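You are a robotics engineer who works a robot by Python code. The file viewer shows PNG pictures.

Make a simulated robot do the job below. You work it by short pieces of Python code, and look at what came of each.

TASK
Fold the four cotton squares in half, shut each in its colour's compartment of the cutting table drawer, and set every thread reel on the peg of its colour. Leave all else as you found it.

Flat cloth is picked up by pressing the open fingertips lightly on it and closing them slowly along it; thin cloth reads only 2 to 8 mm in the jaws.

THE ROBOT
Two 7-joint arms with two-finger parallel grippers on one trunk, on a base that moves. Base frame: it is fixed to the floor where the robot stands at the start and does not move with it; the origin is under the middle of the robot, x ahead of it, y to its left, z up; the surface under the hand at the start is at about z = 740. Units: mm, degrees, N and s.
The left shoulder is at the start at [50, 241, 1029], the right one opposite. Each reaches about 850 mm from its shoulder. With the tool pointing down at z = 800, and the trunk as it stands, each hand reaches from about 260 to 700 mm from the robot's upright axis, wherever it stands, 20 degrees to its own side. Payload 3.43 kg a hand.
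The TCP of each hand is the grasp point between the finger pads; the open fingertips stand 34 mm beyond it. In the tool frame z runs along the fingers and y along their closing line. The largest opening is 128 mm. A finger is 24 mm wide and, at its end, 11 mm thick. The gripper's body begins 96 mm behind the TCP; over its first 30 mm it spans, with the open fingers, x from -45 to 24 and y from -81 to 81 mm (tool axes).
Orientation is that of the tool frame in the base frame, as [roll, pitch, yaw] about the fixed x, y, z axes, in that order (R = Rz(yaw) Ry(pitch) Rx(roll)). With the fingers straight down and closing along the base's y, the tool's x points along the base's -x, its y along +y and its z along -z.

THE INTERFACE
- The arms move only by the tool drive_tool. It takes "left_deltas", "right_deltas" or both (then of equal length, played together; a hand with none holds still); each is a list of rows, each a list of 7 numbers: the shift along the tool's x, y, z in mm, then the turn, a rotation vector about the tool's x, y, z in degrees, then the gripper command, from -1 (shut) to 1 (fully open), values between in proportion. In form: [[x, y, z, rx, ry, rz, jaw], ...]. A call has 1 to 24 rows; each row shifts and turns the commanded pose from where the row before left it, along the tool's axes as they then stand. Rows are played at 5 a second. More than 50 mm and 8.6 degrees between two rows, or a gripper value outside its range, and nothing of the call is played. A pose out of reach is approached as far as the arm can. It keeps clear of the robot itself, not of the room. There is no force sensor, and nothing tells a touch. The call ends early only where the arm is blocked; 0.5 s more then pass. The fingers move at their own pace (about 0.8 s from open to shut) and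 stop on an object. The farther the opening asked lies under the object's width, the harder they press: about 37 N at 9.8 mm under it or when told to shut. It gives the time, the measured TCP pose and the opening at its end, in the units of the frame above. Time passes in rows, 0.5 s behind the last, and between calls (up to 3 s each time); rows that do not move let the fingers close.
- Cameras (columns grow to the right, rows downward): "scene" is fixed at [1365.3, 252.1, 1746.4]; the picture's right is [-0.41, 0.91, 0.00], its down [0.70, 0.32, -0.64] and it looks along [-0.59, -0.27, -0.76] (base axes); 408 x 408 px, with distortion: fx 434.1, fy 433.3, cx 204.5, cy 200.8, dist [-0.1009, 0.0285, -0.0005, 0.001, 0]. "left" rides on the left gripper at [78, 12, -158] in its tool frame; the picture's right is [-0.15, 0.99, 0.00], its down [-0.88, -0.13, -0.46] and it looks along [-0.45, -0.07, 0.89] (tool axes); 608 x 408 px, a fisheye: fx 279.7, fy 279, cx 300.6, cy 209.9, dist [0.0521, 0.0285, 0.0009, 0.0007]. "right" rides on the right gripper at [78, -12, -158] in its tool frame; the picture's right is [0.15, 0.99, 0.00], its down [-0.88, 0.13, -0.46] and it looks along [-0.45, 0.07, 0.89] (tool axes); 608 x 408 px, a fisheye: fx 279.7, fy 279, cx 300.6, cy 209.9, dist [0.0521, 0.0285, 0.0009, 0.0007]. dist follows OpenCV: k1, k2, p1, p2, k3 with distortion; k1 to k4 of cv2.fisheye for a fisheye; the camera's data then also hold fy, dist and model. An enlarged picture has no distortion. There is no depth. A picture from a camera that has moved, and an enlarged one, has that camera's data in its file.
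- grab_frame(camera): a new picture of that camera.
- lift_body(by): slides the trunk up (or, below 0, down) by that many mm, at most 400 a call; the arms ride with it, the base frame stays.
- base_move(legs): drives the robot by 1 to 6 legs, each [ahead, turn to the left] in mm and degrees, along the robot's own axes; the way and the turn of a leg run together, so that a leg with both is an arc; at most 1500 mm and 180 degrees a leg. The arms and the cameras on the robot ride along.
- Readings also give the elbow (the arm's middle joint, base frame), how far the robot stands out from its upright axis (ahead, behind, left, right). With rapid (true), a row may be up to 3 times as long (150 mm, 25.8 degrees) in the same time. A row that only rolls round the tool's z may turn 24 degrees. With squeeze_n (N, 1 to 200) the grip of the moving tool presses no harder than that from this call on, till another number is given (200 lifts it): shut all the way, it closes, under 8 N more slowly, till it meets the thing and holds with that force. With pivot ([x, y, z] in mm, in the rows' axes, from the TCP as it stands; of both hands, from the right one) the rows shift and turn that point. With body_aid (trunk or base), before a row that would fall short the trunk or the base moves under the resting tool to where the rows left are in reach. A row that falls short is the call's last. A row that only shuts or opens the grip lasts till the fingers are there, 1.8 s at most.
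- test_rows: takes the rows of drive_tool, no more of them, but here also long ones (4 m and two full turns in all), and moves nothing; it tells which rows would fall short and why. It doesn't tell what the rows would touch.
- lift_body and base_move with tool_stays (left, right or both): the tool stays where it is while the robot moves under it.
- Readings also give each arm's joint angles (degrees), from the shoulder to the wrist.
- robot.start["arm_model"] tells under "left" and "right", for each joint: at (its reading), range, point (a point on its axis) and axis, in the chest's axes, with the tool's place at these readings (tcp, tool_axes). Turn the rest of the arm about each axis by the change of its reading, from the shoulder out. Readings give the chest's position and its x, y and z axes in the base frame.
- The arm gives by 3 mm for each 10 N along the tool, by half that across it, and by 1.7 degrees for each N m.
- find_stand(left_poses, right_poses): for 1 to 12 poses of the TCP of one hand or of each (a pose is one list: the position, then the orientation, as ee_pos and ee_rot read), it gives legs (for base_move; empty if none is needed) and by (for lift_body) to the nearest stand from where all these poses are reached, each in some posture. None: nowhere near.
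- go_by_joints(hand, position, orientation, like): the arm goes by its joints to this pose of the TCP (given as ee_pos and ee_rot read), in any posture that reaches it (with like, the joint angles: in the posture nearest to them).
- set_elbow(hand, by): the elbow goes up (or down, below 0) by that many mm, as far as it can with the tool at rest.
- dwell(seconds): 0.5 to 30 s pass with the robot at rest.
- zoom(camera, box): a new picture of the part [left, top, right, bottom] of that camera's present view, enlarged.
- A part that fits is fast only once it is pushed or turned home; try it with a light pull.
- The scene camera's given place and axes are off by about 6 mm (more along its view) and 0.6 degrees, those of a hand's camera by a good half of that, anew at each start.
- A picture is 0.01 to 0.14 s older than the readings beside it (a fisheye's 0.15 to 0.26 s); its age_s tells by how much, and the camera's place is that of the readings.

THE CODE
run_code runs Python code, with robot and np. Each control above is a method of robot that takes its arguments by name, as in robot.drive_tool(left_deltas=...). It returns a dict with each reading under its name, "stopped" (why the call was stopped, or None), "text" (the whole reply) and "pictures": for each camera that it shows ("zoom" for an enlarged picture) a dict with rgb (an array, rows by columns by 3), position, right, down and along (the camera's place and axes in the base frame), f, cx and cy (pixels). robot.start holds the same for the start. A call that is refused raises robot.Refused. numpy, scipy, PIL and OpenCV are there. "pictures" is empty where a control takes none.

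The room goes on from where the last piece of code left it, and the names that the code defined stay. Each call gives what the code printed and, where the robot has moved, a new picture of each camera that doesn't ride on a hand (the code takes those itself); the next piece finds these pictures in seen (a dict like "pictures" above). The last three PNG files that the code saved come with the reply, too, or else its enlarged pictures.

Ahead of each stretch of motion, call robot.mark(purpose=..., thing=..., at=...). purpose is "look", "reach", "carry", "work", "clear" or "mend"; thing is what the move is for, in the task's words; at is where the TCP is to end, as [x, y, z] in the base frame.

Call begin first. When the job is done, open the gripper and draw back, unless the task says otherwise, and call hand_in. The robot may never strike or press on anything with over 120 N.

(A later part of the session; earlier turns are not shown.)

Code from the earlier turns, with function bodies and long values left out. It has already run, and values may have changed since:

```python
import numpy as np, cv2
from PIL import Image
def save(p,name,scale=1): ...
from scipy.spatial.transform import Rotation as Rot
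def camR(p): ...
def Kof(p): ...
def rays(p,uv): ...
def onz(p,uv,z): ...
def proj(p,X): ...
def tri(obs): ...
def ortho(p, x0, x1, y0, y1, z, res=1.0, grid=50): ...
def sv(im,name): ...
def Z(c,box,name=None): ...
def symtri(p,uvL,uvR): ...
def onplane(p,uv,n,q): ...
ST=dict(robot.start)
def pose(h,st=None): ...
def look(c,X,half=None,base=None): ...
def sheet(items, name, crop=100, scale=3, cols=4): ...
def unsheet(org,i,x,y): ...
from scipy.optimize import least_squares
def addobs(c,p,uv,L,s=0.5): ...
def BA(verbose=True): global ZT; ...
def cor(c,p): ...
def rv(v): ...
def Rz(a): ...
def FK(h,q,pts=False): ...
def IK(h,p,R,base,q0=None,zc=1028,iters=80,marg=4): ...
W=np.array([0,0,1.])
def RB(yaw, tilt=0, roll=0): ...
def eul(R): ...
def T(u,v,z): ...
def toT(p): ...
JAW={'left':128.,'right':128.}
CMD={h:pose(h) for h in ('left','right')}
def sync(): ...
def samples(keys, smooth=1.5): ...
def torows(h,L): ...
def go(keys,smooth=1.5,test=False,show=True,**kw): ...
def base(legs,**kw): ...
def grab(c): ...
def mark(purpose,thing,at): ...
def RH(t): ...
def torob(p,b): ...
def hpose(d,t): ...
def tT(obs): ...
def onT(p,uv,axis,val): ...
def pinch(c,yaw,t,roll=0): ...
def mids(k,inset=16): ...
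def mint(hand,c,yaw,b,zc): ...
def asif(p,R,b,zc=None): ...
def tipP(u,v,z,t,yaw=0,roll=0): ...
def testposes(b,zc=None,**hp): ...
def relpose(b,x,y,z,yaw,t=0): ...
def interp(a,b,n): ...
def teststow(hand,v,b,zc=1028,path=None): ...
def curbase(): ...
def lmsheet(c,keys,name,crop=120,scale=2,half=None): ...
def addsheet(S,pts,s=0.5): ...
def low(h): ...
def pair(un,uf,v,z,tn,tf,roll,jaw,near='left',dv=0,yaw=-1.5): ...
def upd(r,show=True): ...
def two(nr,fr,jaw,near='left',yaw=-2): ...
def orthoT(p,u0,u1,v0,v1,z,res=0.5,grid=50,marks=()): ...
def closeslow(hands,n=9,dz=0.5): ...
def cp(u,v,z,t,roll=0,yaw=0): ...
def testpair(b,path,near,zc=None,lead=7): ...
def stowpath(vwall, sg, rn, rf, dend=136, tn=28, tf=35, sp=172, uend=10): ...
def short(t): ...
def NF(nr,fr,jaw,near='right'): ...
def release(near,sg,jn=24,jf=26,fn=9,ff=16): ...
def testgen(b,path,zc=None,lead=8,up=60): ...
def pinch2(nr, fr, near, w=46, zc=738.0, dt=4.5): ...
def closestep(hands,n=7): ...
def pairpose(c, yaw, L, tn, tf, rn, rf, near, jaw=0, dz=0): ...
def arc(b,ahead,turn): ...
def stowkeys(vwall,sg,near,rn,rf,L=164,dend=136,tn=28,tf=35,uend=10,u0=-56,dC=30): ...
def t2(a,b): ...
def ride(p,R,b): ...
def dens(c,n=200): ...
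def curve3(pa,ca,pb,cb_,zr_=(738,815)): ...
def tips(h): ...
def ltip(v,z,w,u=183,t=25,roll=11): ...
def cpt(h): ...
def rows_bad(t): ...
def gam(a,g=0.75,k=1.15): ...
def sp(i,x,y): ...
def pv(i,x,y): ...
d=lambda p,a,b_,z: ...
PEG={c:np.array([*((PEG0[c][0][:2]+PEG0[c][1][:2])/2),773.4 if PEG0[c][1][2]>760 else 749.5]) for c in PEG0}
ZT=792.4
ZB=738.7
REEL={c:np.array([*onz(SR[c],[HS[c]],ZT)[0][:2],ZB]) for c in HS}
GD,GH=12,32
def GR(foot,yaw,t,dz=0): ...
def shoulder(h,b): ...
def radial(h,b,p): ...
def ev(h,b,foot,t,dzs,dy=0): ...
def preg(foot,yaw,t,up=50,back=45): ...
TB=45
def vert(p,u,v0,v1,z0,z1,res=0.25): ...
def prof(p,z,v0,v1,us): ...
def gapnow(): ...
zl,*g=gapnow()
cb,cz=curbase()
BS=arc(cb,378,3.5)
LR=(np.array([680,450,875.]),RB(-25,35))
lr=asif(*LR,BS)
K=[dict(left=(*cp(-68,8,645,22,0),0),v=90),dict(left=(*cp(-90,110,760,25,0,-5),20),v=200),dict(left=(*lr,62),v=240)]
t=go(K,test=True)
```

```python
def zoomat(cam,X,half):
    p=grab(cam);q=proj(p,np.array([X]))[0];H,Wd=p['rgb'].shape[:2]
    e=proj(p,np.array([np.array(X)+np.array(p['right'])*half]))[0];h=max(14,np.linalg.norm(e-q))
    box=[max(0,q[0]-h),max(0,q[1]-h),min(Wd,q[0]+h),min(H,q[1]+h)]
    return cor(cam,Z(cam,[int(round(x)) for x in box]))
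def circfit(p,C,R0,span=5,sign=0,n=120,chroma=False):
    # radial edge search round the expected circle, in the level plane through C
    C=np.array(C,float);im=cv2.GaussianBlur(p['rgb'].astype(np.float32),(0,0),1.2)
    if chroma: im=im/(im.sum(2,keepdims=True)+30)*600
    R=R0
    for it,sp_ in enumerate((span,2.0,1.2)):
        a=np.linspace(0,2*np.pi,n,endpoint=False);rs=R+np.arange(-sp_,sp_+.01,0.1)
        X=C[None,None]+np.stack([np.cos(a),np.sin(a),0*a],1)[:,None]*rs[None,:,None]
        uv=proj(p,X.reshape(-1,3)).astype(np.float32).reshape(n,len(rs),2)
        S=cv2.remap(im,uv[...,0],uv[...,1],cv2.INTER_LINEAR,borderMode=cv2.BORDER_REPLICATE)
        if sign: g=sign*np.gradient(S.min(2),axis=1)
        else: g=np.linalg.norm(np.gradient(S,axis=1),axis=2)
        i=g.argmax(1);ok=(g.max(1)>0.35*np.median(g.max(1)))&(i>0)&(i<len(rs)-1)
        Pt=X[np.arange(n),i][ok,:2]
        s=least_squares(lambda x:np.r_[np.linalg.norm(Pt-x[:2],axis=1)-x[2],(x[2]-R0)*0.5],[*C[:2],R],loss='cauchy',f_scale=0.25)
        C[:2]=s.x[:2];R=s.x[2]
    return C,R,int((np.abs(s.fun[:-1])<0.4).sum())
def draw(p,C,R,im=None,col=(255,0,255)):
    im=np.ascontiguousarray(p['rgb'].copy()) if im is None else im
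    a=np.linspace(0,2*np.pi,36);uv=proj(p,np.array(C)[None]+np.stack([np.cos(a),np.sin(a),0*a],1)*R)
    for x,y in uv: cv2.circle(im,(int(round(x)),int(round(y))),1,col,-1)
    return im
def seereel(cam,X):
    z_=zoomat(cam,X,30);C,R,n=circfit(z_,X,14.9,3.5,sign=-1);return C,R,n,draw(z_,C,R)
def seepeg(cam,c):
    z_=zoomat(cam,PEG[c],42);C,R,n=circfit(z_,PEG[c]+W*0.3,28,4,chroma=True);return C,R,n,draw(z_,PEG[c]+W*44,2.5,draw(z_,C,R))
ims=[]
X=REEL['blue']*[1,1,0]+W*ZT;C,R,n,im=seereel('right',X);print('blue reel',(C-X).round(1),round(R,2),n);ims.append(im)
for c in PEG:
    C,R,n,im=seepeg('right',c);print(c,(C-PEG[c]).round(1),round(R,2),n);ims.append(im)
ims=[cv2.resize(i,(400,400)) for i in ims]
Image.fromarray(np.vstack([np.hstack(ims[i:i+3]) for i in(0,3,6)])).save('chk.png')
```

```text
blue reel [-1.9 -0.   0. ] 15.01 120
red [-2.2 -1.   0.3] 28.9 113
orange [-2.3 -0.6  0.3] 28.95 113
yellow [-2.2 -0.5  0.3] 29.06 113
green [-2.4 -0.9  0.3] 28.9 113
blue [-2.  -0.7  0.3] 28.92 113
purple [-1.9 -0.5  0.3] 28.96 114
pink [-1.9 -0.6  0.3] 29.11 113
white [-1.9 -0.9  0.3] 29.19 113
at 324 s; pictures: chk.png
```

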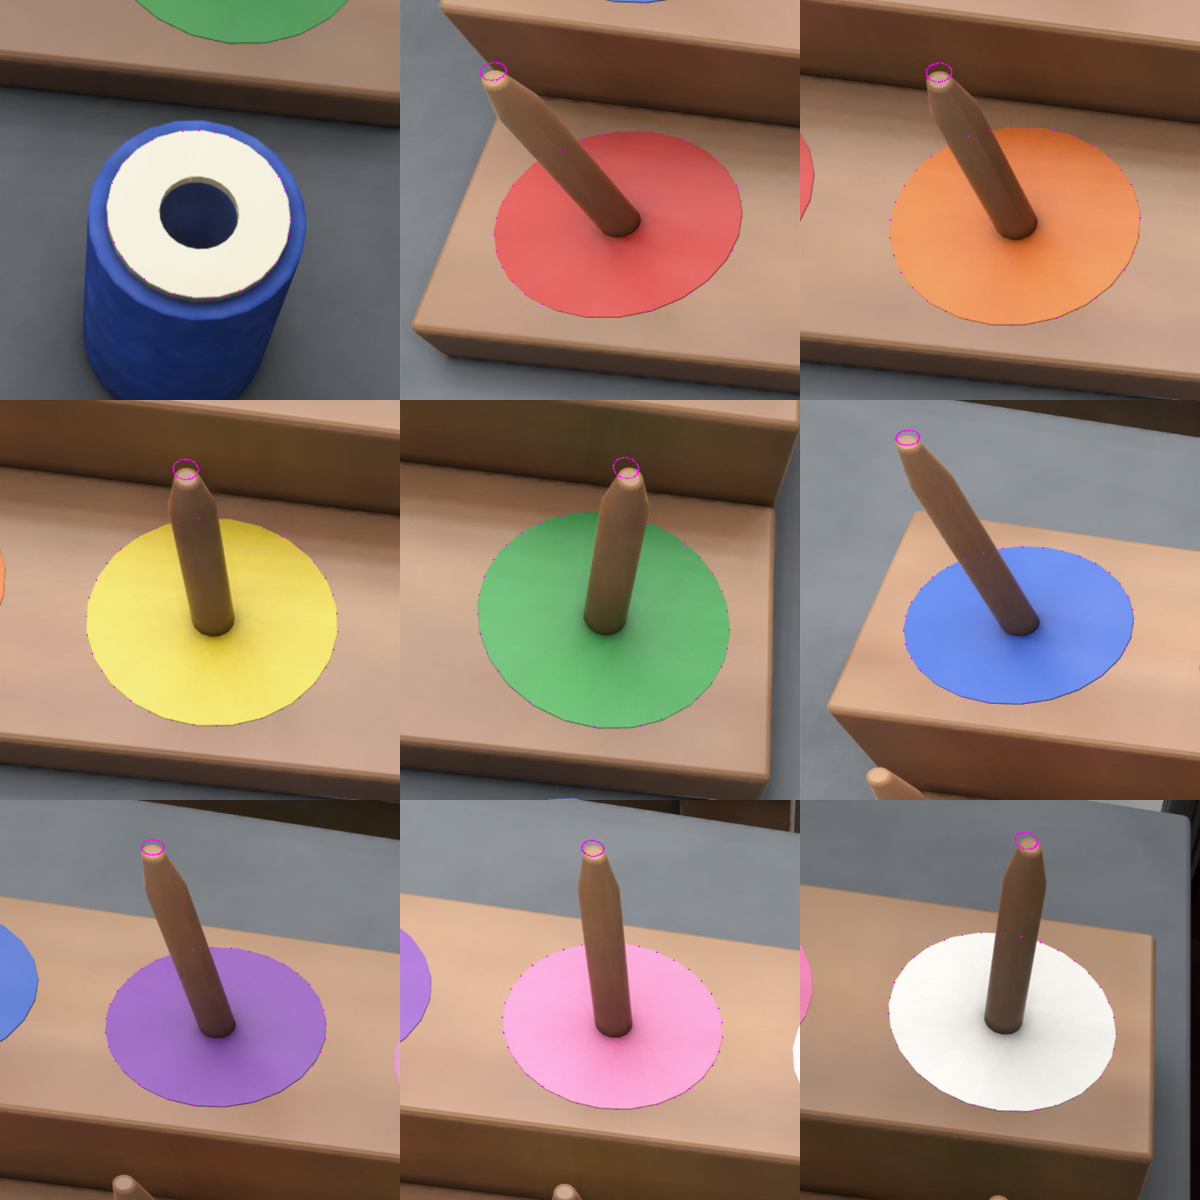

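```python
OFF={'right':np.array([-1.8,-0.6,0]),'left':np.array([-1.0,0,0])}
HELD={}
def shut(h,n=25):
    r=robot.drive_tool(**{h+'_deltas':[[0,0,0,0,0,0,-1]]},squeeze_n=n);upd(r);JAW[h]=0;return r
def inhand(h):
    # reel still stands on the table: its label gives its axis in the tool frame
    p,R=pose(h);X=p+R[:,2]*GD;X[2]=ZT
    C,Rr,n,im=seereel(h,X);p,R=pose(h)
    HELD[h]=dict(top=R.T@(C-p),up=R.T@W)
    print('in hand',(C-X).round(1),'R',round(Rr,2),n,'top in tool',HELD[h]['top'].round(1));return im
def RP(h,foot,yaw,t,dz=0):
    # tool pose that puts the held reel's foot at foot+dz, upright
    R=RB(yaw,t);R=Rot.align_vectors([W],[R@HELD[h]['up']])[0].as_matrix()@R
    return np.array(foot,float)+W*(dz+ZT-ZB)-R@HELD[h]['top'],R
foot=REEL['blue']+[-1.9,0,0]
g=GR(foot,-6,45)
K=[dict(right=(g[0]+W*16-Rz(-6)@[14,0,0],g[1],58),v=110),dict(right=(*g,56),v=60)]
mark('reach','blue thread reel',g[0])
r=go(K);r=shut('right')
im=inhand('right');Image.fromarray(im).save('h.png')
pr=grab('right');save(pr,'r.png',1.3)
```

```text
t 327.0 stopped None base [239.5, 43.9, -9.9] chest [239.0, 47.9, 1034.2]
  left [681.6, 450.2, 875.2] T [200.2 339.  875.2] [179.9, -34.8, -24.9] w 62.0 q [130.0, 117.0, -109.0, 123.0, -91.0, 79.0, -6.0]
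  right [741.8, -291.8, 784.2] T [ 308.7 -397.5  784.2] [-179.6, -45.1, -6.2] w 56.3 q [84.0, 60.0, -99.0, 118.0, -143.0, 57.0, 72.0]
  rows 6 err {'right': array([0.7, 0.4, 2. ])}
t 328.5 stopped None base [239.5, 43.9, -9.9] chest [239.0, 47.9, 1034.2]
  left [681.6, 450.2, 875.3] T [200.2 339.  875.3] [179.9, -34.8, -24.9] w 62.0 q [130.0, 117.0, -109.0, 123.0, -91.0, 79.0, -6.0]
  right [741.8, -291.3, 784.8] T [ 308.7 -397.   784.8] [-179.6, -45.1, -6.2] w 34.9 q [84.0, 60.0, -99.0, 118.0, -143.0, 58.0, 72.0]
in hand [1.6 0.4 0. ] R 15.0 120 top in tool [12.5 -0.7  1.7]
at 329 s; pictures: scene, h.png, r.png
```

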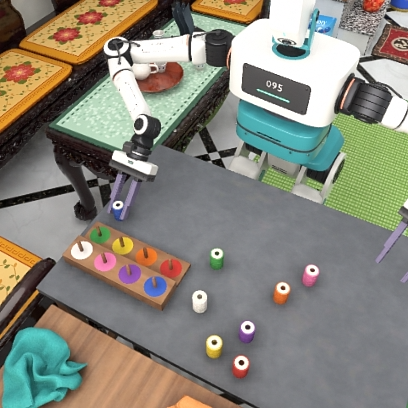

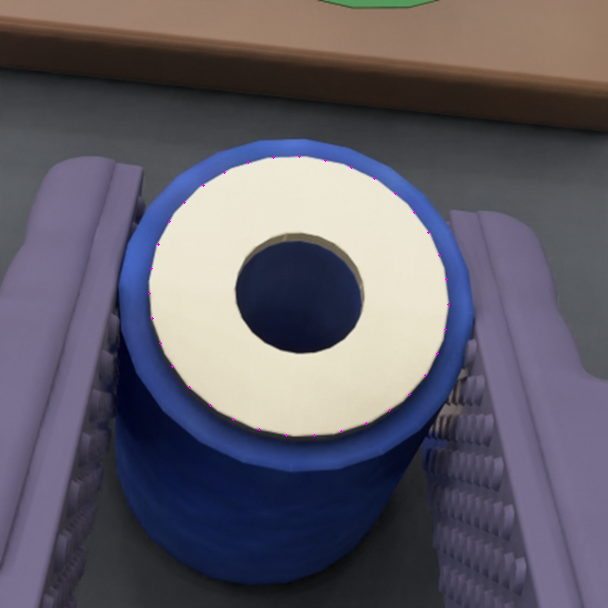

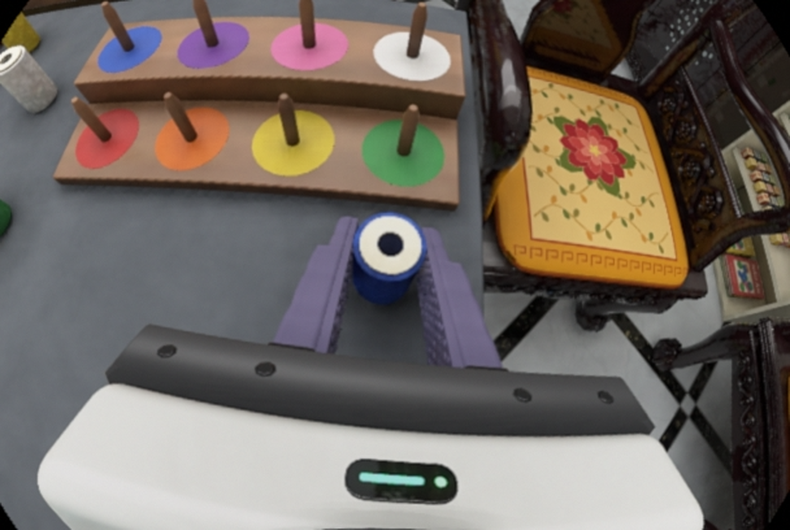

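```python
OFF={'right':np.zeros(3),'left':np.zeros(3)}
def carrykeys(h,c,yaw,t,zc,lift=50):
    p0,R0=CMD[h];p1,R1=RP(h,PEG[c]+OFF[h],yaw,t,44+9)
    ztcp=p1[2]-(PEG[c][2]+53)+zc
    Rs=[x[1] for x in interp((p0,R0),(p1,R1),10)]
    d=p1-p0;d[2]=0;L=np.linalg.norm(d)
    def at(s,z): return np.array([*(p0+d*s)[:2],z])
    K=[{h:(at(0.02,p0[2]+lift),R0,0),'v':150},{h:(at(0.3,ztcp),Rs[2],0),'v':200},{h:(at(0.85,max(ztcp,p1[2]+4)),Rs[8],0),'v':220},{h:(p1,R1,0),'v':90}]
    return K
def align(h,c):
    p,R=pose(h);top=p+R@HELD[h]['top']
    C,Rr,n,im1=seereel(h,top);D,Rd,m,im2=seepeg(h,c)
    e=(D-C)[:2]
    print(c,'reel',(C-top).round(1),round(Rr,2),n,'disc',(D-PEG[c]).round(1),round(Rd,2),m,'peg - hole',e.round(1),'foot above board',round(top[2]-(ZT-ZB)-PEG[c][2],1),'lean',np.degrees(R@HELD[h]['up'])[:2].round(1))
    Image.fromarray(np.hstack([im1,im2])).save('al.png');return e,top[2]-(ZT-ZB)-PEG[c][2]
K=carrykeys('right','blue',8,45,832)
t=go(K,test=True)
mark('carry','blue thread reel',RP('right',PEG['blue'],8,45)[0])
r=go(K)
e,hz=align('right','blue')
```

```text
12 rows; every row is in reach
t 331.4 stopped None base [239.5, 43.9, -9.9] chest [239.9, 47.6, 1032.3]
  left [681.6, 450.1, 875.3] T [200.2 338.9 875.3] [179.9, -34.8, -25.0] w 62.0 q [130.0, 117.0, -109.0, 123.0, -91.0, 80.0, -6.0]
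  right [918.5, -79.4, 874.8] T [ 471.2 -174.   874.8] [-179.4, -45.4, 7.3] w 34.9 q [93.0, 15.0, -93.0, 72.0, -120.0, 56.0, 51.0]
  rows 12 err {'right': array([-1.5,  1. ,  2.3])}
blue reel [ 0.2 -1.   0. ] 15.04 120 disc [-1.1 -0.7  0.3] 28.87 61 peg - hole [ 0.2 -0.6] foot above board 55.4 lean [-0.3 -0.2]
at 331 s; pictures: scene, al.png
```

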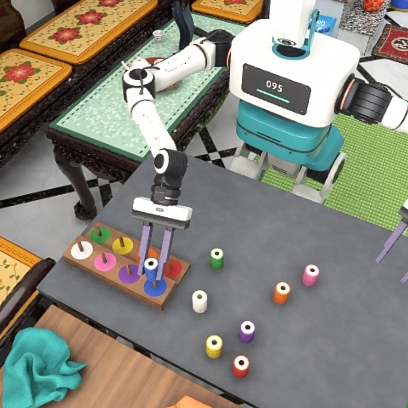

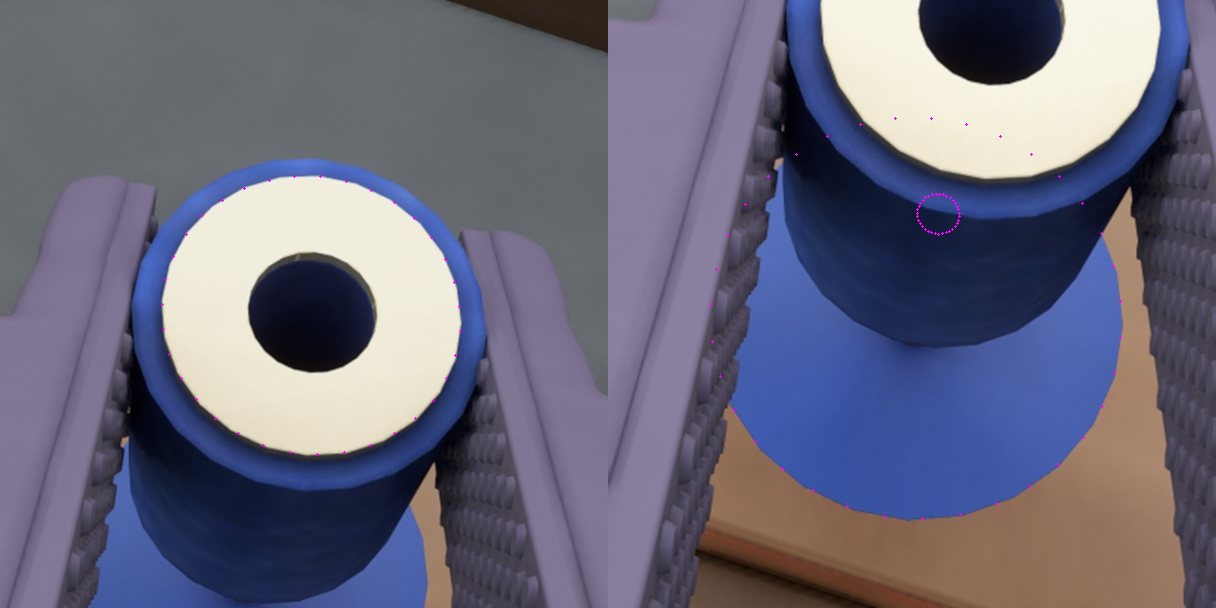

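```python
def insert(h,c,e,hz):
    p,R=CMD[h];d=np.array([*e,0])
    r=go([{h:(p+d-W*6,R,0),'v':30},{h:(p+d-W*18,R,0),'v':45},{h:(p+d-W*(hz-0.5),R,0),'v':75}],show=False)
    pm,Rm=pose(h);ft=(pm+Rm@HELD[h]['top'])-W*(ZT-ZB)
    C,Rr,n,im=seereel(h,pm+Rm@HELD[h]['top'])
    print(c,'down: foot-peg',(ft-PEG[c]).round(1),'err',(pm-CMD[h][0]).round(1),'label shift',(C-(pm+Rm@HELD[h]['top'])).round(1),'R',round(Rr,2),n)
    return (not r['stopped']) and ft[2]-PEG[c][2]<3.5 and abs(Rr-15)<0.35 and n>90
def leave(h,back=62):
    p,R=CMD[h];return [{h:(p,R,52),'t':0.5},{h:(p-R[:,2]*back,R,56),'v':130}]
def toreel(h,c,yaw,t,zc=None):
    return [{h:(*preg(REEL[c],yaw,t,up=58,back=40),60),'v':200}]
ok=insert('right','blue',e,hz);print(ok)
if ok:
    K=leave('right');mark('clear','blue thread reel',K[-1]['right'][0])
    K2=toreel('right','white',18,45)
    go(K+K2,test=True)
    r=go(K+K2)
    X=REEL['white']*[1,1,0]+W*ZT;C,R,n,im=seereel('right',X);print((C-X).round(1),R,n);Image.fromarray(im).save('h.png')
    zs=cor('scene',Z('scene',[55,195,215,335]));save(zs,'zs.png',2)
```

```text
blue down: foot-peg [-0.9 -0.1  1.5] err [-1.   0.5  3.3] label shift [0.6 0.  0. ] R 15.03 120
True
10 rows; every row is in reach
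t 335.7 stopped None base [239.5, 43.9, -9.9] chest [239.2, 46.4, 1029.9]
  left [681.6, 450.1, 875.4] T [200.2 338.9 875.4] [179.9, -34.8, -25.0] w 62.0 q [130.0, 116.0, -108.0, 123.0, -91.0, 80.0, -6.0]
  right [872.4, 25.5, 840.3] T [418.3 -72.4 840.3] [-180.0, -45.1, 17.8] w 59.7 q [91.0, 8.0, -95.0, 78.0, -124.0, 54.0, 56.0]
  rows 10 err {'right': array([-0.8,  1.4,  0.1])}
[ 1.1 -0.8  0. ] 15.96446190081376 70
at 336 s; pictures: scene, h.png, zs.png
```

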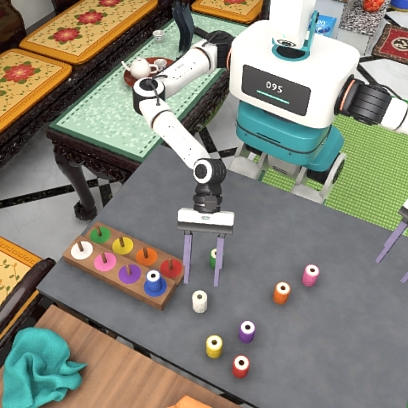

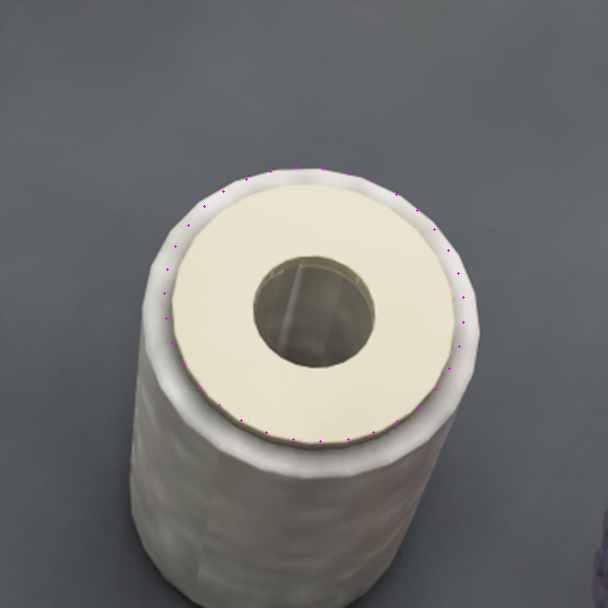

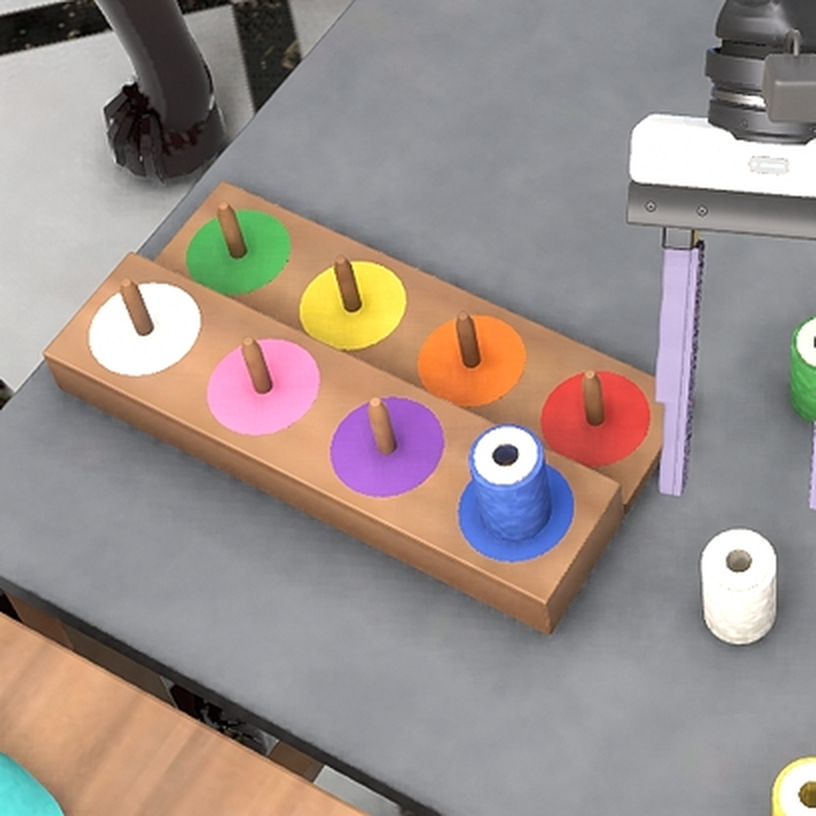

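```python
WHITE=[False]
def seereel(cam,X):
    z_=zoomat(cam,X,30)
    if WHITE[0]:
        C,R,n=circfit(z_,X,6.45,3.0,sign=1);return C,R*15/6.45,n,draw(z_,C,R)
    C,R,n=circfit(z_,X,14.9,3.5,sign=-1);return C,R,n,draw(z_,C,R)
def graspkeys(h,c,yaw,t):
    g=GR(REEL[c]+OFF[h],yaw,t,-1)
    return [{h:(g[0]+W*16-Rz(yaw)@[14,0,0],g[1],58),'v':130},{h:(*g,56),'v':60}]
def carrykeys(h,c,yaw,t,zc,lift=50,s1=0.3,s2=0.85):
    p0,R0=CMD[h];p1,R1=RP(h,PEG[c]+OFF[h],yaw,t,44+8)
    ztcp=p1[2]-(PEG[c][2]+52)+zc
    Rs=[x[1] for x in interp((p0,R0),(p1,R1),20)]
    d=p1-p0;d[2]=0
    def at(s,z): return np.array([*(p0+d*s)[:2],z])
    return [{h:(at(0.01,p0[2]+lift),R0,0),'v':160},{h:(at(s1,ztcp),Rs[int(s1*20)],0),'v':200},{h:(at(s2,max(ztcp,p1[2]+4)),Rs[int(s2*20)],0),'v':220},{h:(p1,R1,0),'v':100}]
WHITE[0]=True
X=REEL['white']*[1,1,0]+W*ZT;C,R,n,im=seereel('right',X);print((C-X).round(1),R,n)
K=graspkeys('right','white',18,45);mark('reach','white thread reel',K[-1]['right'][0])
r=go(K,show=False);r=shut('right')
im=inhand('right');Image.fromarray(im).save('h.png')
if 32<ST['right_gripper_width']<37:
    K=carrykeys('right','white',-8,45,841,lift=80,s1=0.1,s2=0.9)
    t=go(K,test=True)
    if 'every row' in t['text']:
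        mark('carry','white thread reel',RP('right',PEG['white'],-8,45)[0])
        r=go(K);e,hz=align('right','white')
```

```text
[ 0.  -1.1  0. ] 15.110358068918938 120
t 339.6 stopped None base [239.5, 43.9, -9.9] chest [239.3, 46.4, 1029.9]
  left [681.6, 450.2, 875.3] T [200.2 339.  875.3] [179.9, -34.8, -24.9] w 62.0 q [130.0, 116.0, -108.0, 123.0, -91.0, 80.0, -6.0]
  right [911.5, 36.3, 782.8] T [456.6 -59.  782.8] [-179.7, -45.2, 17.7] w 34.9 q [84.0, 0.0, -97.0, 62.0, -125.0, 46.0, 50.0]
in hand [-2.1  0.7  0. ] R 15.1 120 top in tool [11.6 -1.4 -2. ]
14 rows; every row is in reach
t 342.7 stopped None base [239.5, 43.9, -9.9] chest [239.2, 47.7, 1026.6]
  left [681.6, 450.1, 875.3] T [200.2 338.9 875.3] [179.9, -34.8, -24.9] w 62.0 q [130.0, 116.0, -108.0, 123.0, -90.0, 80.0, -6.0]
  right [909.9, -309.5, 872.1] T [ 477.6 -404.2  872.1] [-179.9, -45.2, -8.1] w 34.9 q [94.0, 37.0, -94.0, 76.0, -118.0, 54.0, 47.0]
  rows 14 err {'right': array([1.7, 0.2, 2.6])}
white reel [ 1.1 -1.3  0. ] 14.97 120 disc [-1.  -3.2  0.3] 29.79 52 peg - hole [-3.8 -2.2] foot above board 54.6 lean [0.  0.1]
at 343 s; pictures: scene, h.png, al.png
```

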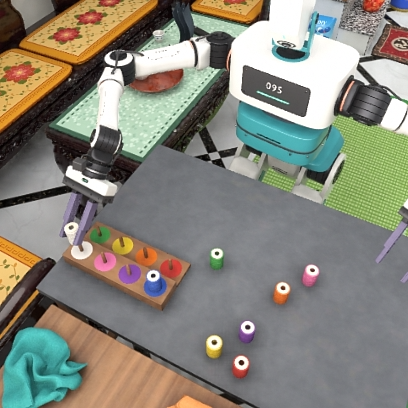

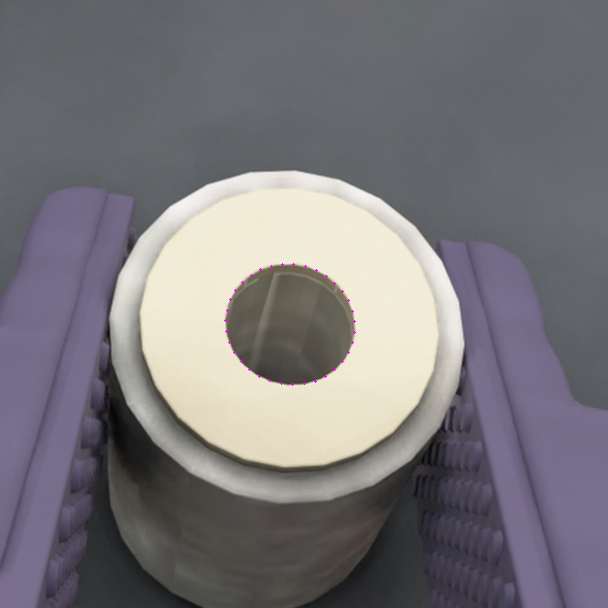

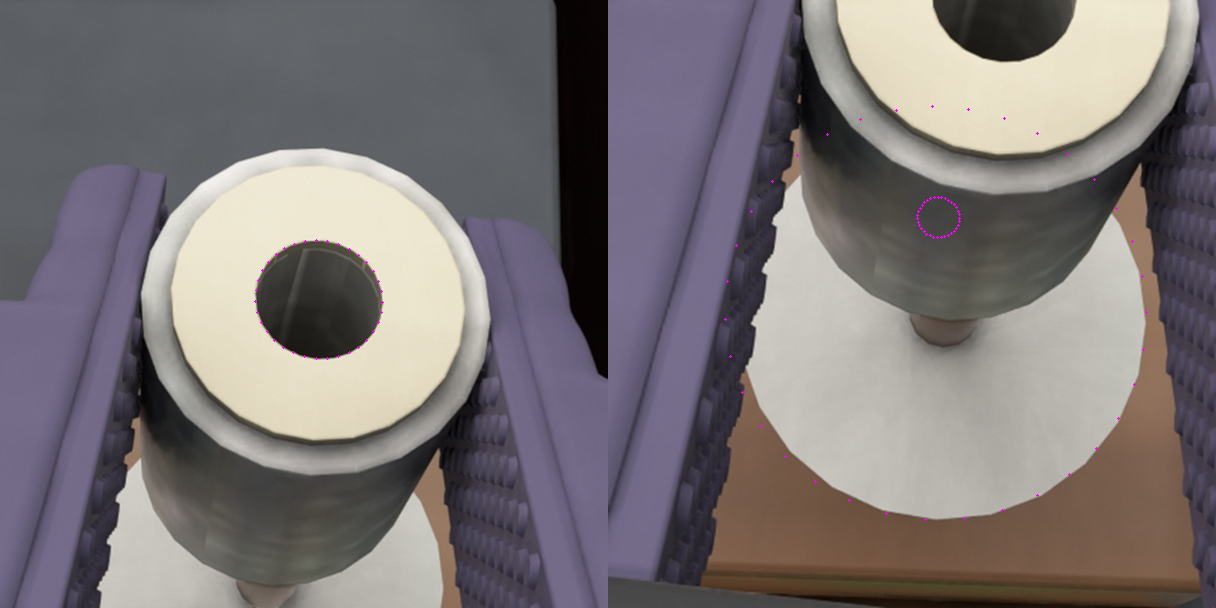

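```python
def discfit(p,C,R=29.0):
    C=np.array(C,float);im=cv2.GaussianBlur(p['rgb'].astype(np.float32),(0,0),1.2);n=180
    a=np.linspace(0,2*np.pi,n,endpoint=False);dirs=np.stack([np.cos(a),np.sin(a),0*a],1)
    rs=R+np.arange(-8,8.01,0.1);X=C[None,None]+dirs[:,None]*rs[None,:,None]
    uv=proj(p,X.reshape(-1,3)).astype(np.float32).reshape(n,len(rs),2)
    S=cv2.remap(im,uv[...,0],uv[...,1],cv2.INTER_LINEAR,borderMode=cv2.BORDER_REPLICATE)
    g=np.linalg.norm(np.gradient(S,axis=1),axis=2);pts=[]
    for k in range(n):
        for i in range(2,len(rs)-2):
            if g[k,i]>1.2 and g[k,i]==g[k,max(0,i-6):i+7].max():
                o=S[k,min(i+10,len(rs)-1)]
                if o[0]>o[1]>o[2] and 1.15<o[0]/(o[1]+1)<1.75 and 1.1<o[1]/(o[2]+1)<1.75: pts.append(X[k,i,:2])   # wood outside the edge
    pts=np.array(pts);best=(0,None)
    for dx in np.arange(-6,6.1,0.3):
        for dy in np.arange(-6,6.1,0.3):
            sc=np.exp(-((np.linalg.norm(pts-C[:2]-[dx,dy],axis=1)-R)/0.35)**2).sum()
            if sc>best[0]: best=(sc,C[:2]+[dx,dy])
    s=least_squares(lambda x:np.r_[np.linalg.norm(pts-x[:2],axis=1)-x[2],(x[2]-R)*1.5],[*best[1],R],loss='cauchy',f_scale=0.2)
    return np.array([*s.x[:2],C[2]]),s.x[2],int((np.abs(s.fun[:-1])<0.35).sum())
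def seepeg(cam,c):
    z_=zoomat(cam,PEG[c],42);C,R,n=discfit(z_,PEG[c]+W*0.3);return C,R,n,draw(z_,C,4.75,draw(z_,C,R))
e,hz=align('right','white');print(ST['time_s'],np.array(ST['right_ee_pos'])-CMD['right'][0])
```

```text
white reel [ 1.1 -1.3  0. ] 14.97 120 disc [-1.9 -4.   0.3] 28.68 93 peg - hole [-4.7 -2.9] foot above board 54.6 lean [0.  0.1]
342.7 [1.7 0.2 2.6]
at 343 s; pictures: al.png
```

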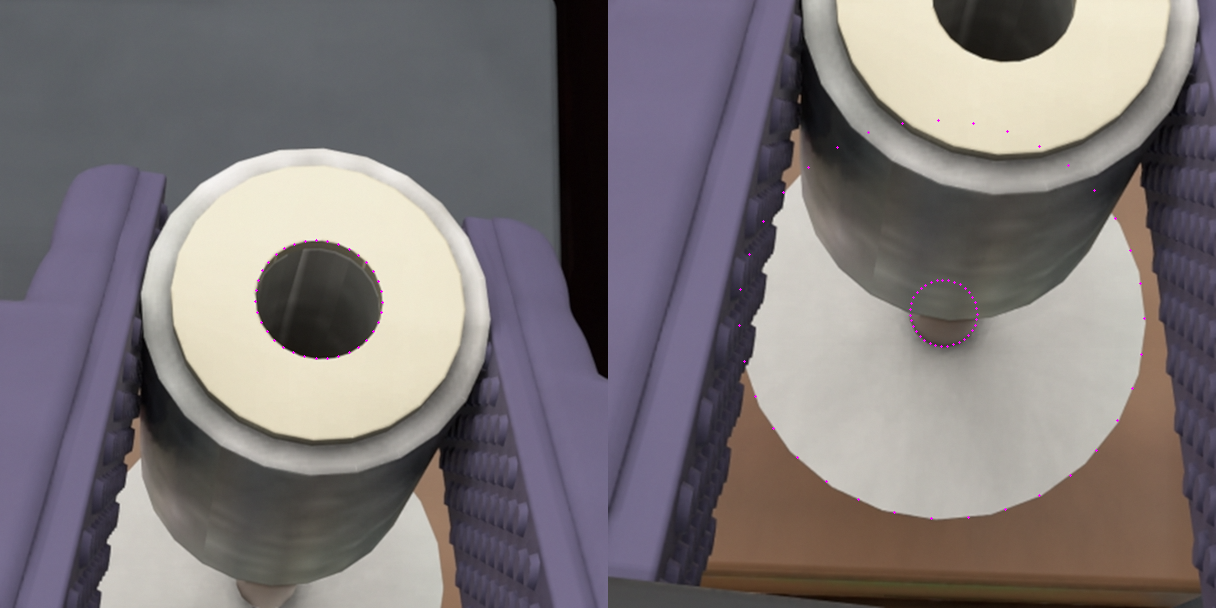

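```python
def still(): upd(robot.dwell(seconds=0.5),False)
still();e,hz=align('right','white');print(ST['time_s'],np.array(ST['right_ee_pos'])-CMD['right'][0])
```

```text
white reel [ 1.7 -0.2  0. ] 15.06 120 disc [-0.2 -0.3  0.3] 28.97 87 peg - hole [-3.7 -0.3] foot above board 54.5 lean [0.  0.2]
343.2 [1.8 0.  2.5]
at 343 s; pictures: scene, al.png
```

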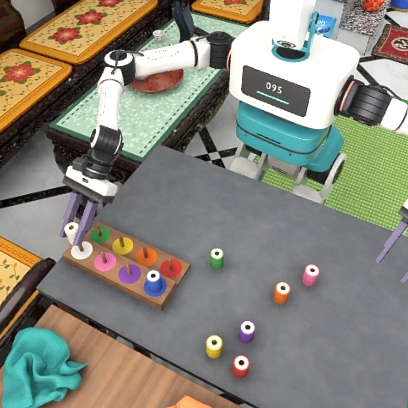

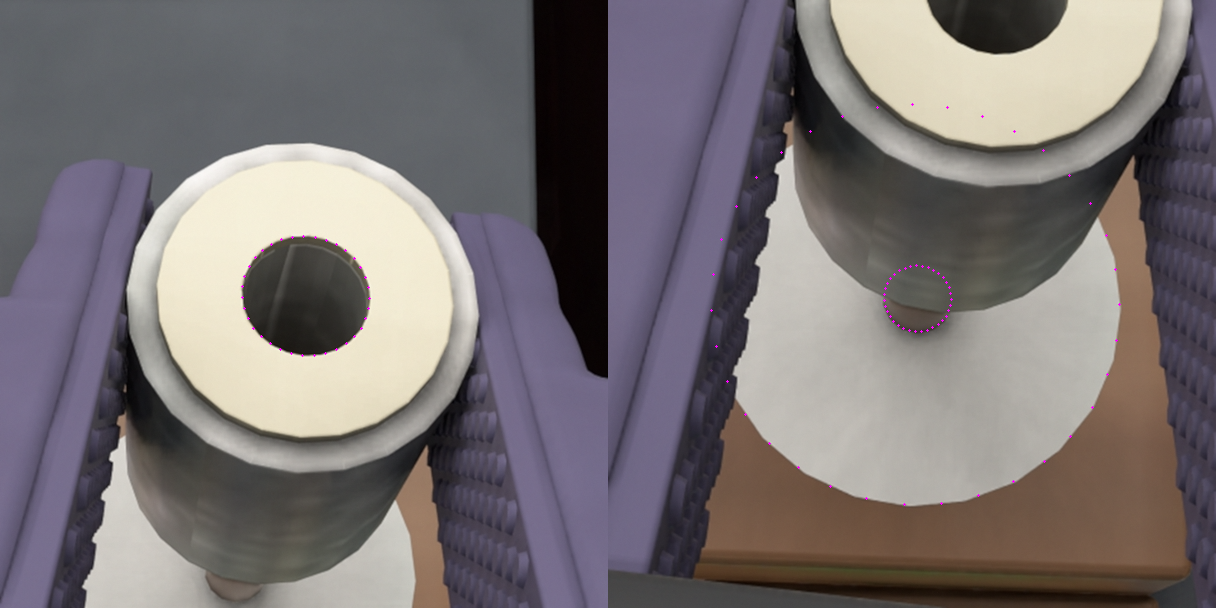

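```python
def nextreel(h,prev,c,yaw,t,extra=()):
    K=leave(h);mark('clear',prev+' thread reel',K[-1][h][0])
    K2=list(extra)+[{h:(*preg(REEL[c],yaw,t,up=62,back=40),60),'v':230}]+graspkeys(h,c,yaw,t)
    tt=go(K+K2,test=True)
    if 'every row' not in tt['text']: return False
    S=samples(K+K2,1.5)[h];n0=5
    def play(L):
        r=robot.drive_tool(**{h+'_deltas':torows(h,L)});upd(r,False);CMD[h]=L[-1][:2];JAW[h]=L[-1][2]
        if r['stopped']: print('STOPPED',r['text'][-300:]);sync()
        return not r['stopped']
    if not play(samples(K[:1],0.5)[h]): return False
    mark('reach',c+' thread reel',K2[-1][h][0])
    r=go(K[1:]+K2,show=False)
    if r['stopped']: return False
    shut(h);WHITE[0]=(c=='white')
    im=inhand(h);Image.fromarray(im).save('h.png');return 32<ST[h+'_gripper_width']<37
def carry(h,c,yaw,t,zc,**kw):
    K=carrykeys(h,c,yaw,t,zc,**kw);tt=go(K,test=True)
    if 'every row' not in tt['text']: return None,None
    mark('carry',c+' thread reel',RP(h,PEG[c],yaw,t)[0]);r=go(K);still();return align(h,c)
ok=insert('right','white',e,hz);print(ok)
if ok and nextreel('right','white','green',20,45):
    e,hz=carry('right','green',-6,45,808,lift=50,s1=0.18)
    zs=cor('scene',Z('scene',[55,195,215,335]));save(zs,'zs.png',2)
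```

```text
white down: foot-peg [-4.5  1.4  1.1] err [-0.8  1.6  3.1] label shift [ 1.9 -1.8  0. ] R 15.12 120
True
18 rows; every row is in reach
t 351.1 stopped None base [239.5, 43.9, -9.9] chest [238.9, 48.9, 1030.7]
  left [681.6, 450.2, 875.3] T [200.2 339.  875.3] [179.9, -34.8, -24.9] w 62.0 q [130.0, 117.0, -108.0, 123.0, -91.0, 79.0, -6.0]
  right [780.3, 27.3, 782.3] T [326.3 -76.6 782.3] [-180.0, -44.9, 20.0] w 34.8 q [85.0, 15.0, -99.0, 101.0, -140.0, 60.0, 72.0]
in hand [-2.3  1.   0. ] R 14.96 120 top in tool [11.9 -1.7 -2.4]
13 rows; every row is in reach
t 354.1 stopped None base [239.5, 43.9, -9.9] chest [239.5, 47.3, 1031.7]
  left [681.6, 450.2, 875.3] T [200.2 339.  875.3] [179.9, -34.8, -24.9] w 62.0 q [130.0, 117.0, -108.0, 123.0, -91.0, 80.0, -6.0]
  right [833.3, -305.2, 846.2] T [ 400.9 -404.9  846.2] [179.8, -45.0, -5.9] w 34.8 q [92.0, 50.0, -95.0, 98.0, -126.0, 56.0, 57.0]
  rows 13 err {'right': array([-0. ,  0.1,  1.1])}
green reel [ 1.4 -1.4  0. ] 14.94 120 disc [-0.2 -0.4  0.3] 28.86 82 peg - hole [-1.4  0.7] foot above board 53.1 lean [-0.1  0.2]
at 355 s; pictures: scene, h.png, al.png, zs.png
```

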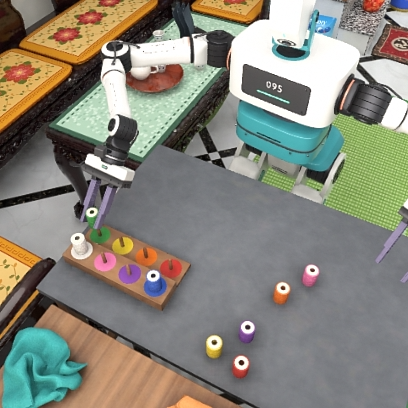

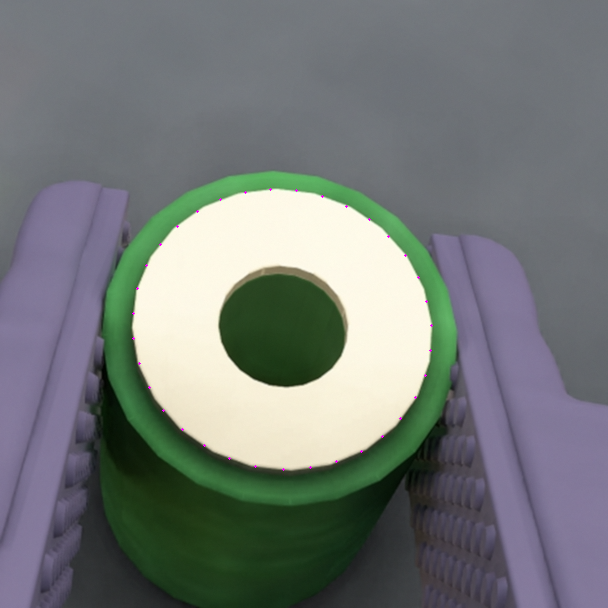

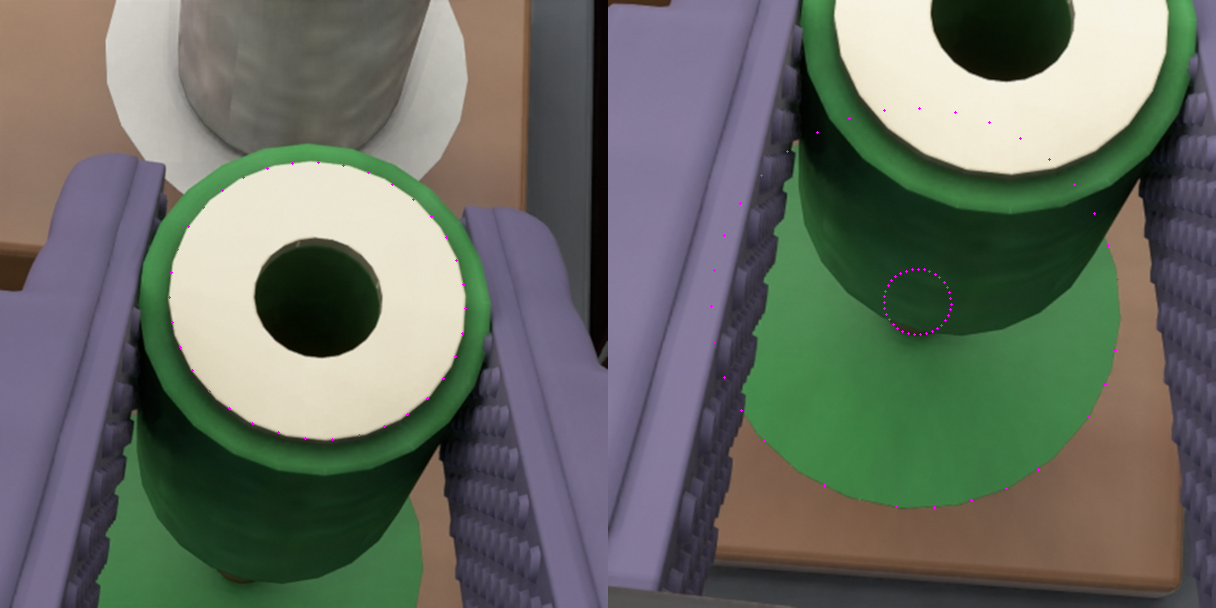

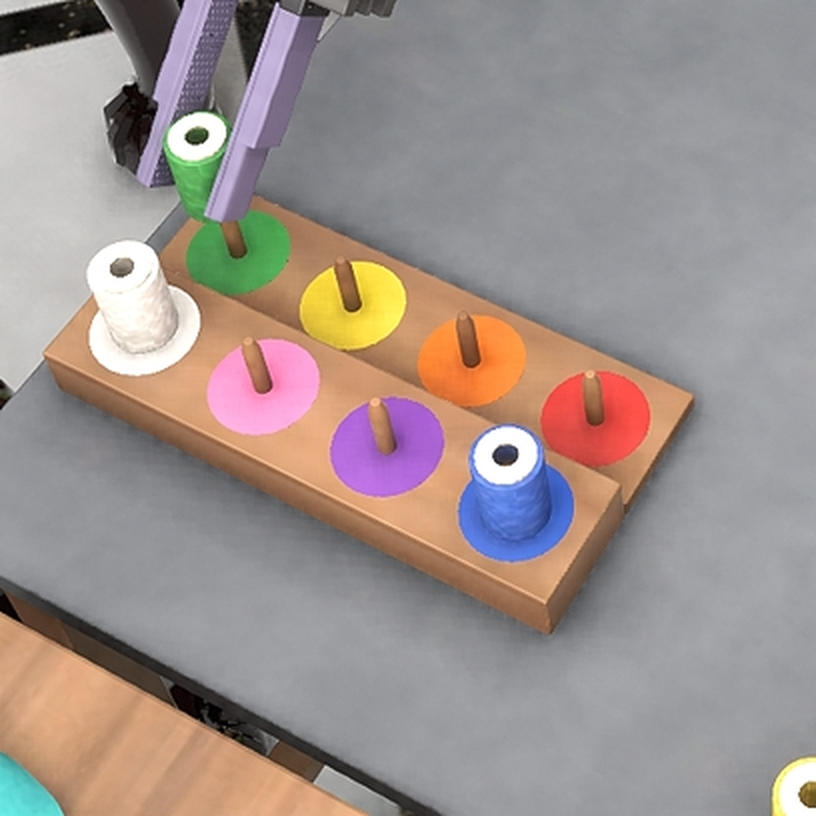

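```python
ERRT={'right':np.array([-0.6,0.7]),'left':np.array([-0.6,0.0])}
def ecmd(h,e): return e+(pose(h)[0]-CMD[h][0])[:2]*0.7-ERRT[h]
ok=insert('right','green',ecmd('right',e),hz);print(ok)
if ok and nextreel('right','green','pink',50,48):
    e,hz=carry('right','pink',0,48,838,lift=62,s1=0.3,s2=0.92)
    zs=cor('scene',Z('scene',[55,195,215,335]));save(zs,'zs.png',2)
```

```text
green down: foot-peg [0.1 0.9 1.9] err [1.  0.7 2.5] label shift [ 1.2 -2.   0. ] R 14.98 120
True
22 rows; every row is in reach
t 363.2 stopped None base [239.5, 43.9, -9.9] chest [239.4, 47.1, 1026.3]
  left [681.6, 450.2, 875.3] T [200.2 339.  875.3] [179.9, -34.8, -24.9] w 62.0 q [130.0, 116.0, -108.0, 123.0, -90.0, 80.0, -6.0]
  right [731.1, 262.5, 783.3] T [261.9 154.9 783.3] [179.9, -48.2, 50.0] w 35.0 q [84.0, -13.0, -100.0, 77.0, -129.0, 43.0, 49.0]
in hand [-0.9 -0.6  0. ] R 14.88 120 top in tool [12.  -0.2 -0.2]
18 rows; every row is in reach
t 367.2 stopped None base [239.5, 43.9, -9.9] chest [239.3, 47.6, 1027.2]
  left [681.6, 450.2, 875.2] T [200.2 339.  875.2] [179.9, -34.8, -24.9] w 62.0 q [130.0, 116.0, -108.0, 123.0, -91.0, 80.0, -6.0]
  right [911.8, -233.2, 871.3] T [ 474.5 -327.9  871.3] [179.8, -48.5, 0.0] w 35.0 q [93.0, 33.0, -95.0, 81.0, -123.0, 52.0, 51.0]
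  rows 18 err {'right': array([-0.2, -0.5,  1.3])}
pink reel [ 0.1 -0.7  0. ] 14.89 120 disc [-1.1 -2.   0.3] 29.03 85 peg - hole [-0.9 -0.8] foot above board 53.5 lean [-0.3  0.1]
at 368 s; pictures: scene, h.png, al.png, zs.png
```

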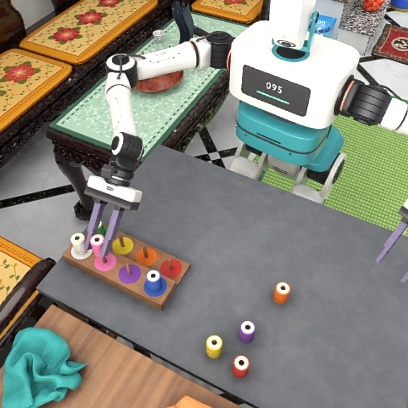

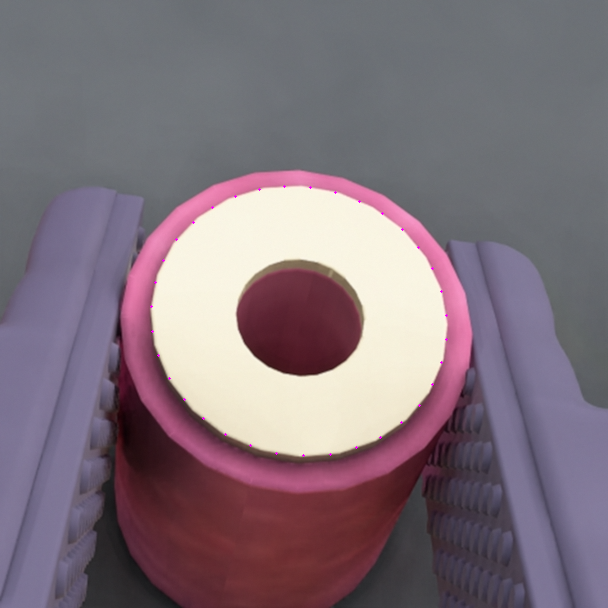

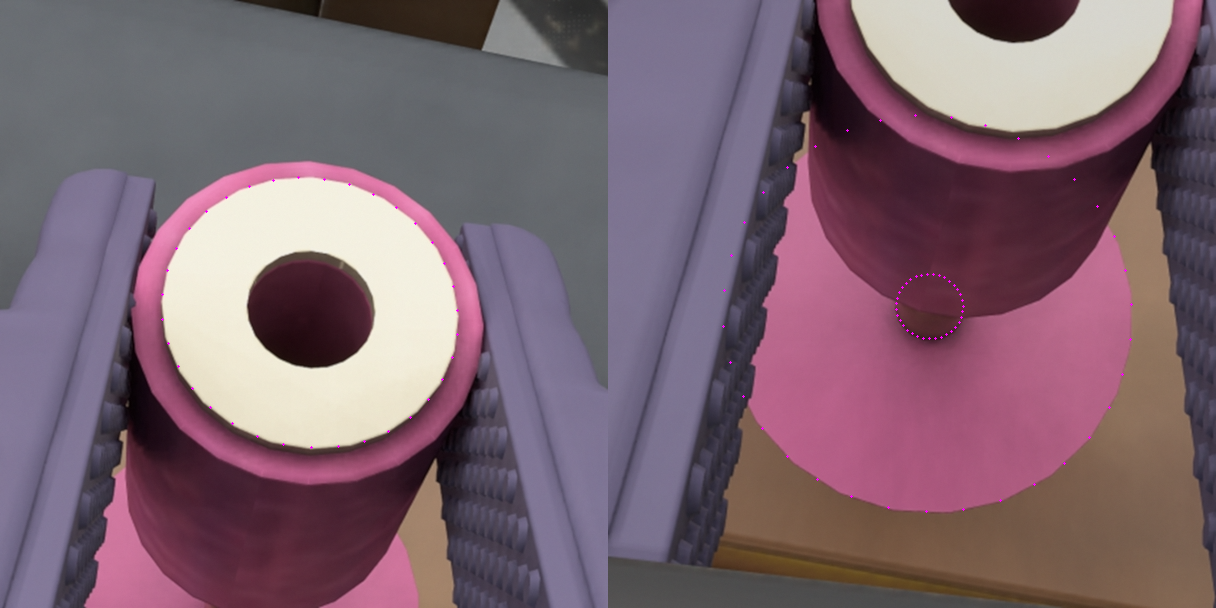

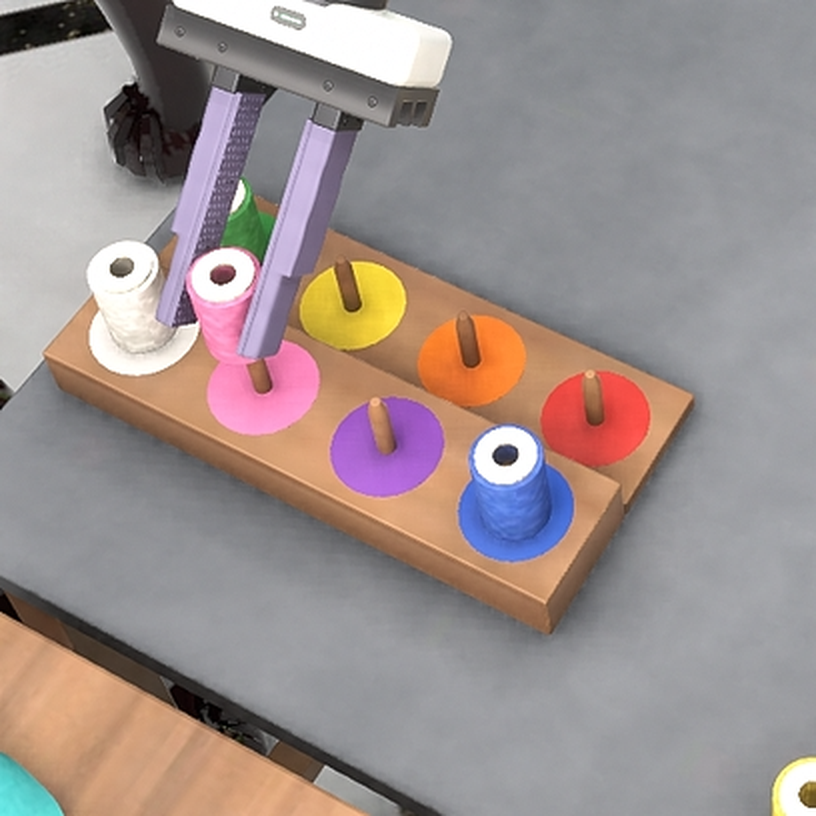

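```python
ok=insert('right','pink',ecmd('right',e),hz);print(ok)
cb,cz=curbase()
for c,yp,yq,t in [('orange',-12,-22,45),('purple',-14,-28,45),('yellow',-15,-22,45),('yellow',-15,-24,48),('red',-10,-20,45)]:
    out=[]
    for foot,y,dz in[(REEL[c],yp,0),(REEL[c],yp,90),(PEG[c],yq,55),(PEG[c],yq,0)]:
        q,er=IK('left',*GR(foot,y,t,dz),cb,q0=[90,25,-90,60,-95,60,90],zc=1029);out.append('%.0f q2 %.0f q4 %.0f'%(er,q[1],q[3]))
    print(c,out)
```

```text
pink down: foot-peg [-0.7 -0.7  4. ] err [-0.1  1.1  4.9] label shift [0.1 0.3 0. ] R 14.82 120
False
orange ['0 q2 65 q4 123', '0 q2 67 q4 126', '0 q2 0 q4 75', '0 q2 -1 q4 74']
purple ['0 q2 46 q4 91', '0 q2 47 q4 93', '0 q2 -2 q4 54', '0 q2 -3 q4 53']
yellow ['0 q2 30 q4 68', '0 q2 31 q4 70', '0 q2 -15 q4 54', '0 q2 -17 q4 52']
yellow ['0 q2 31 q4 70', '0 q2 33 q4 73', '0 q2 -13 q4 58', '0 q2 -14 q4 56']
red ['0 q2 35 q4 65', '0 q2 37 q4 67', '0 q2 14 q4 89', '0 q2 12 q4 88']
at 369 s; pictures: scene, 807_zoom.png
```

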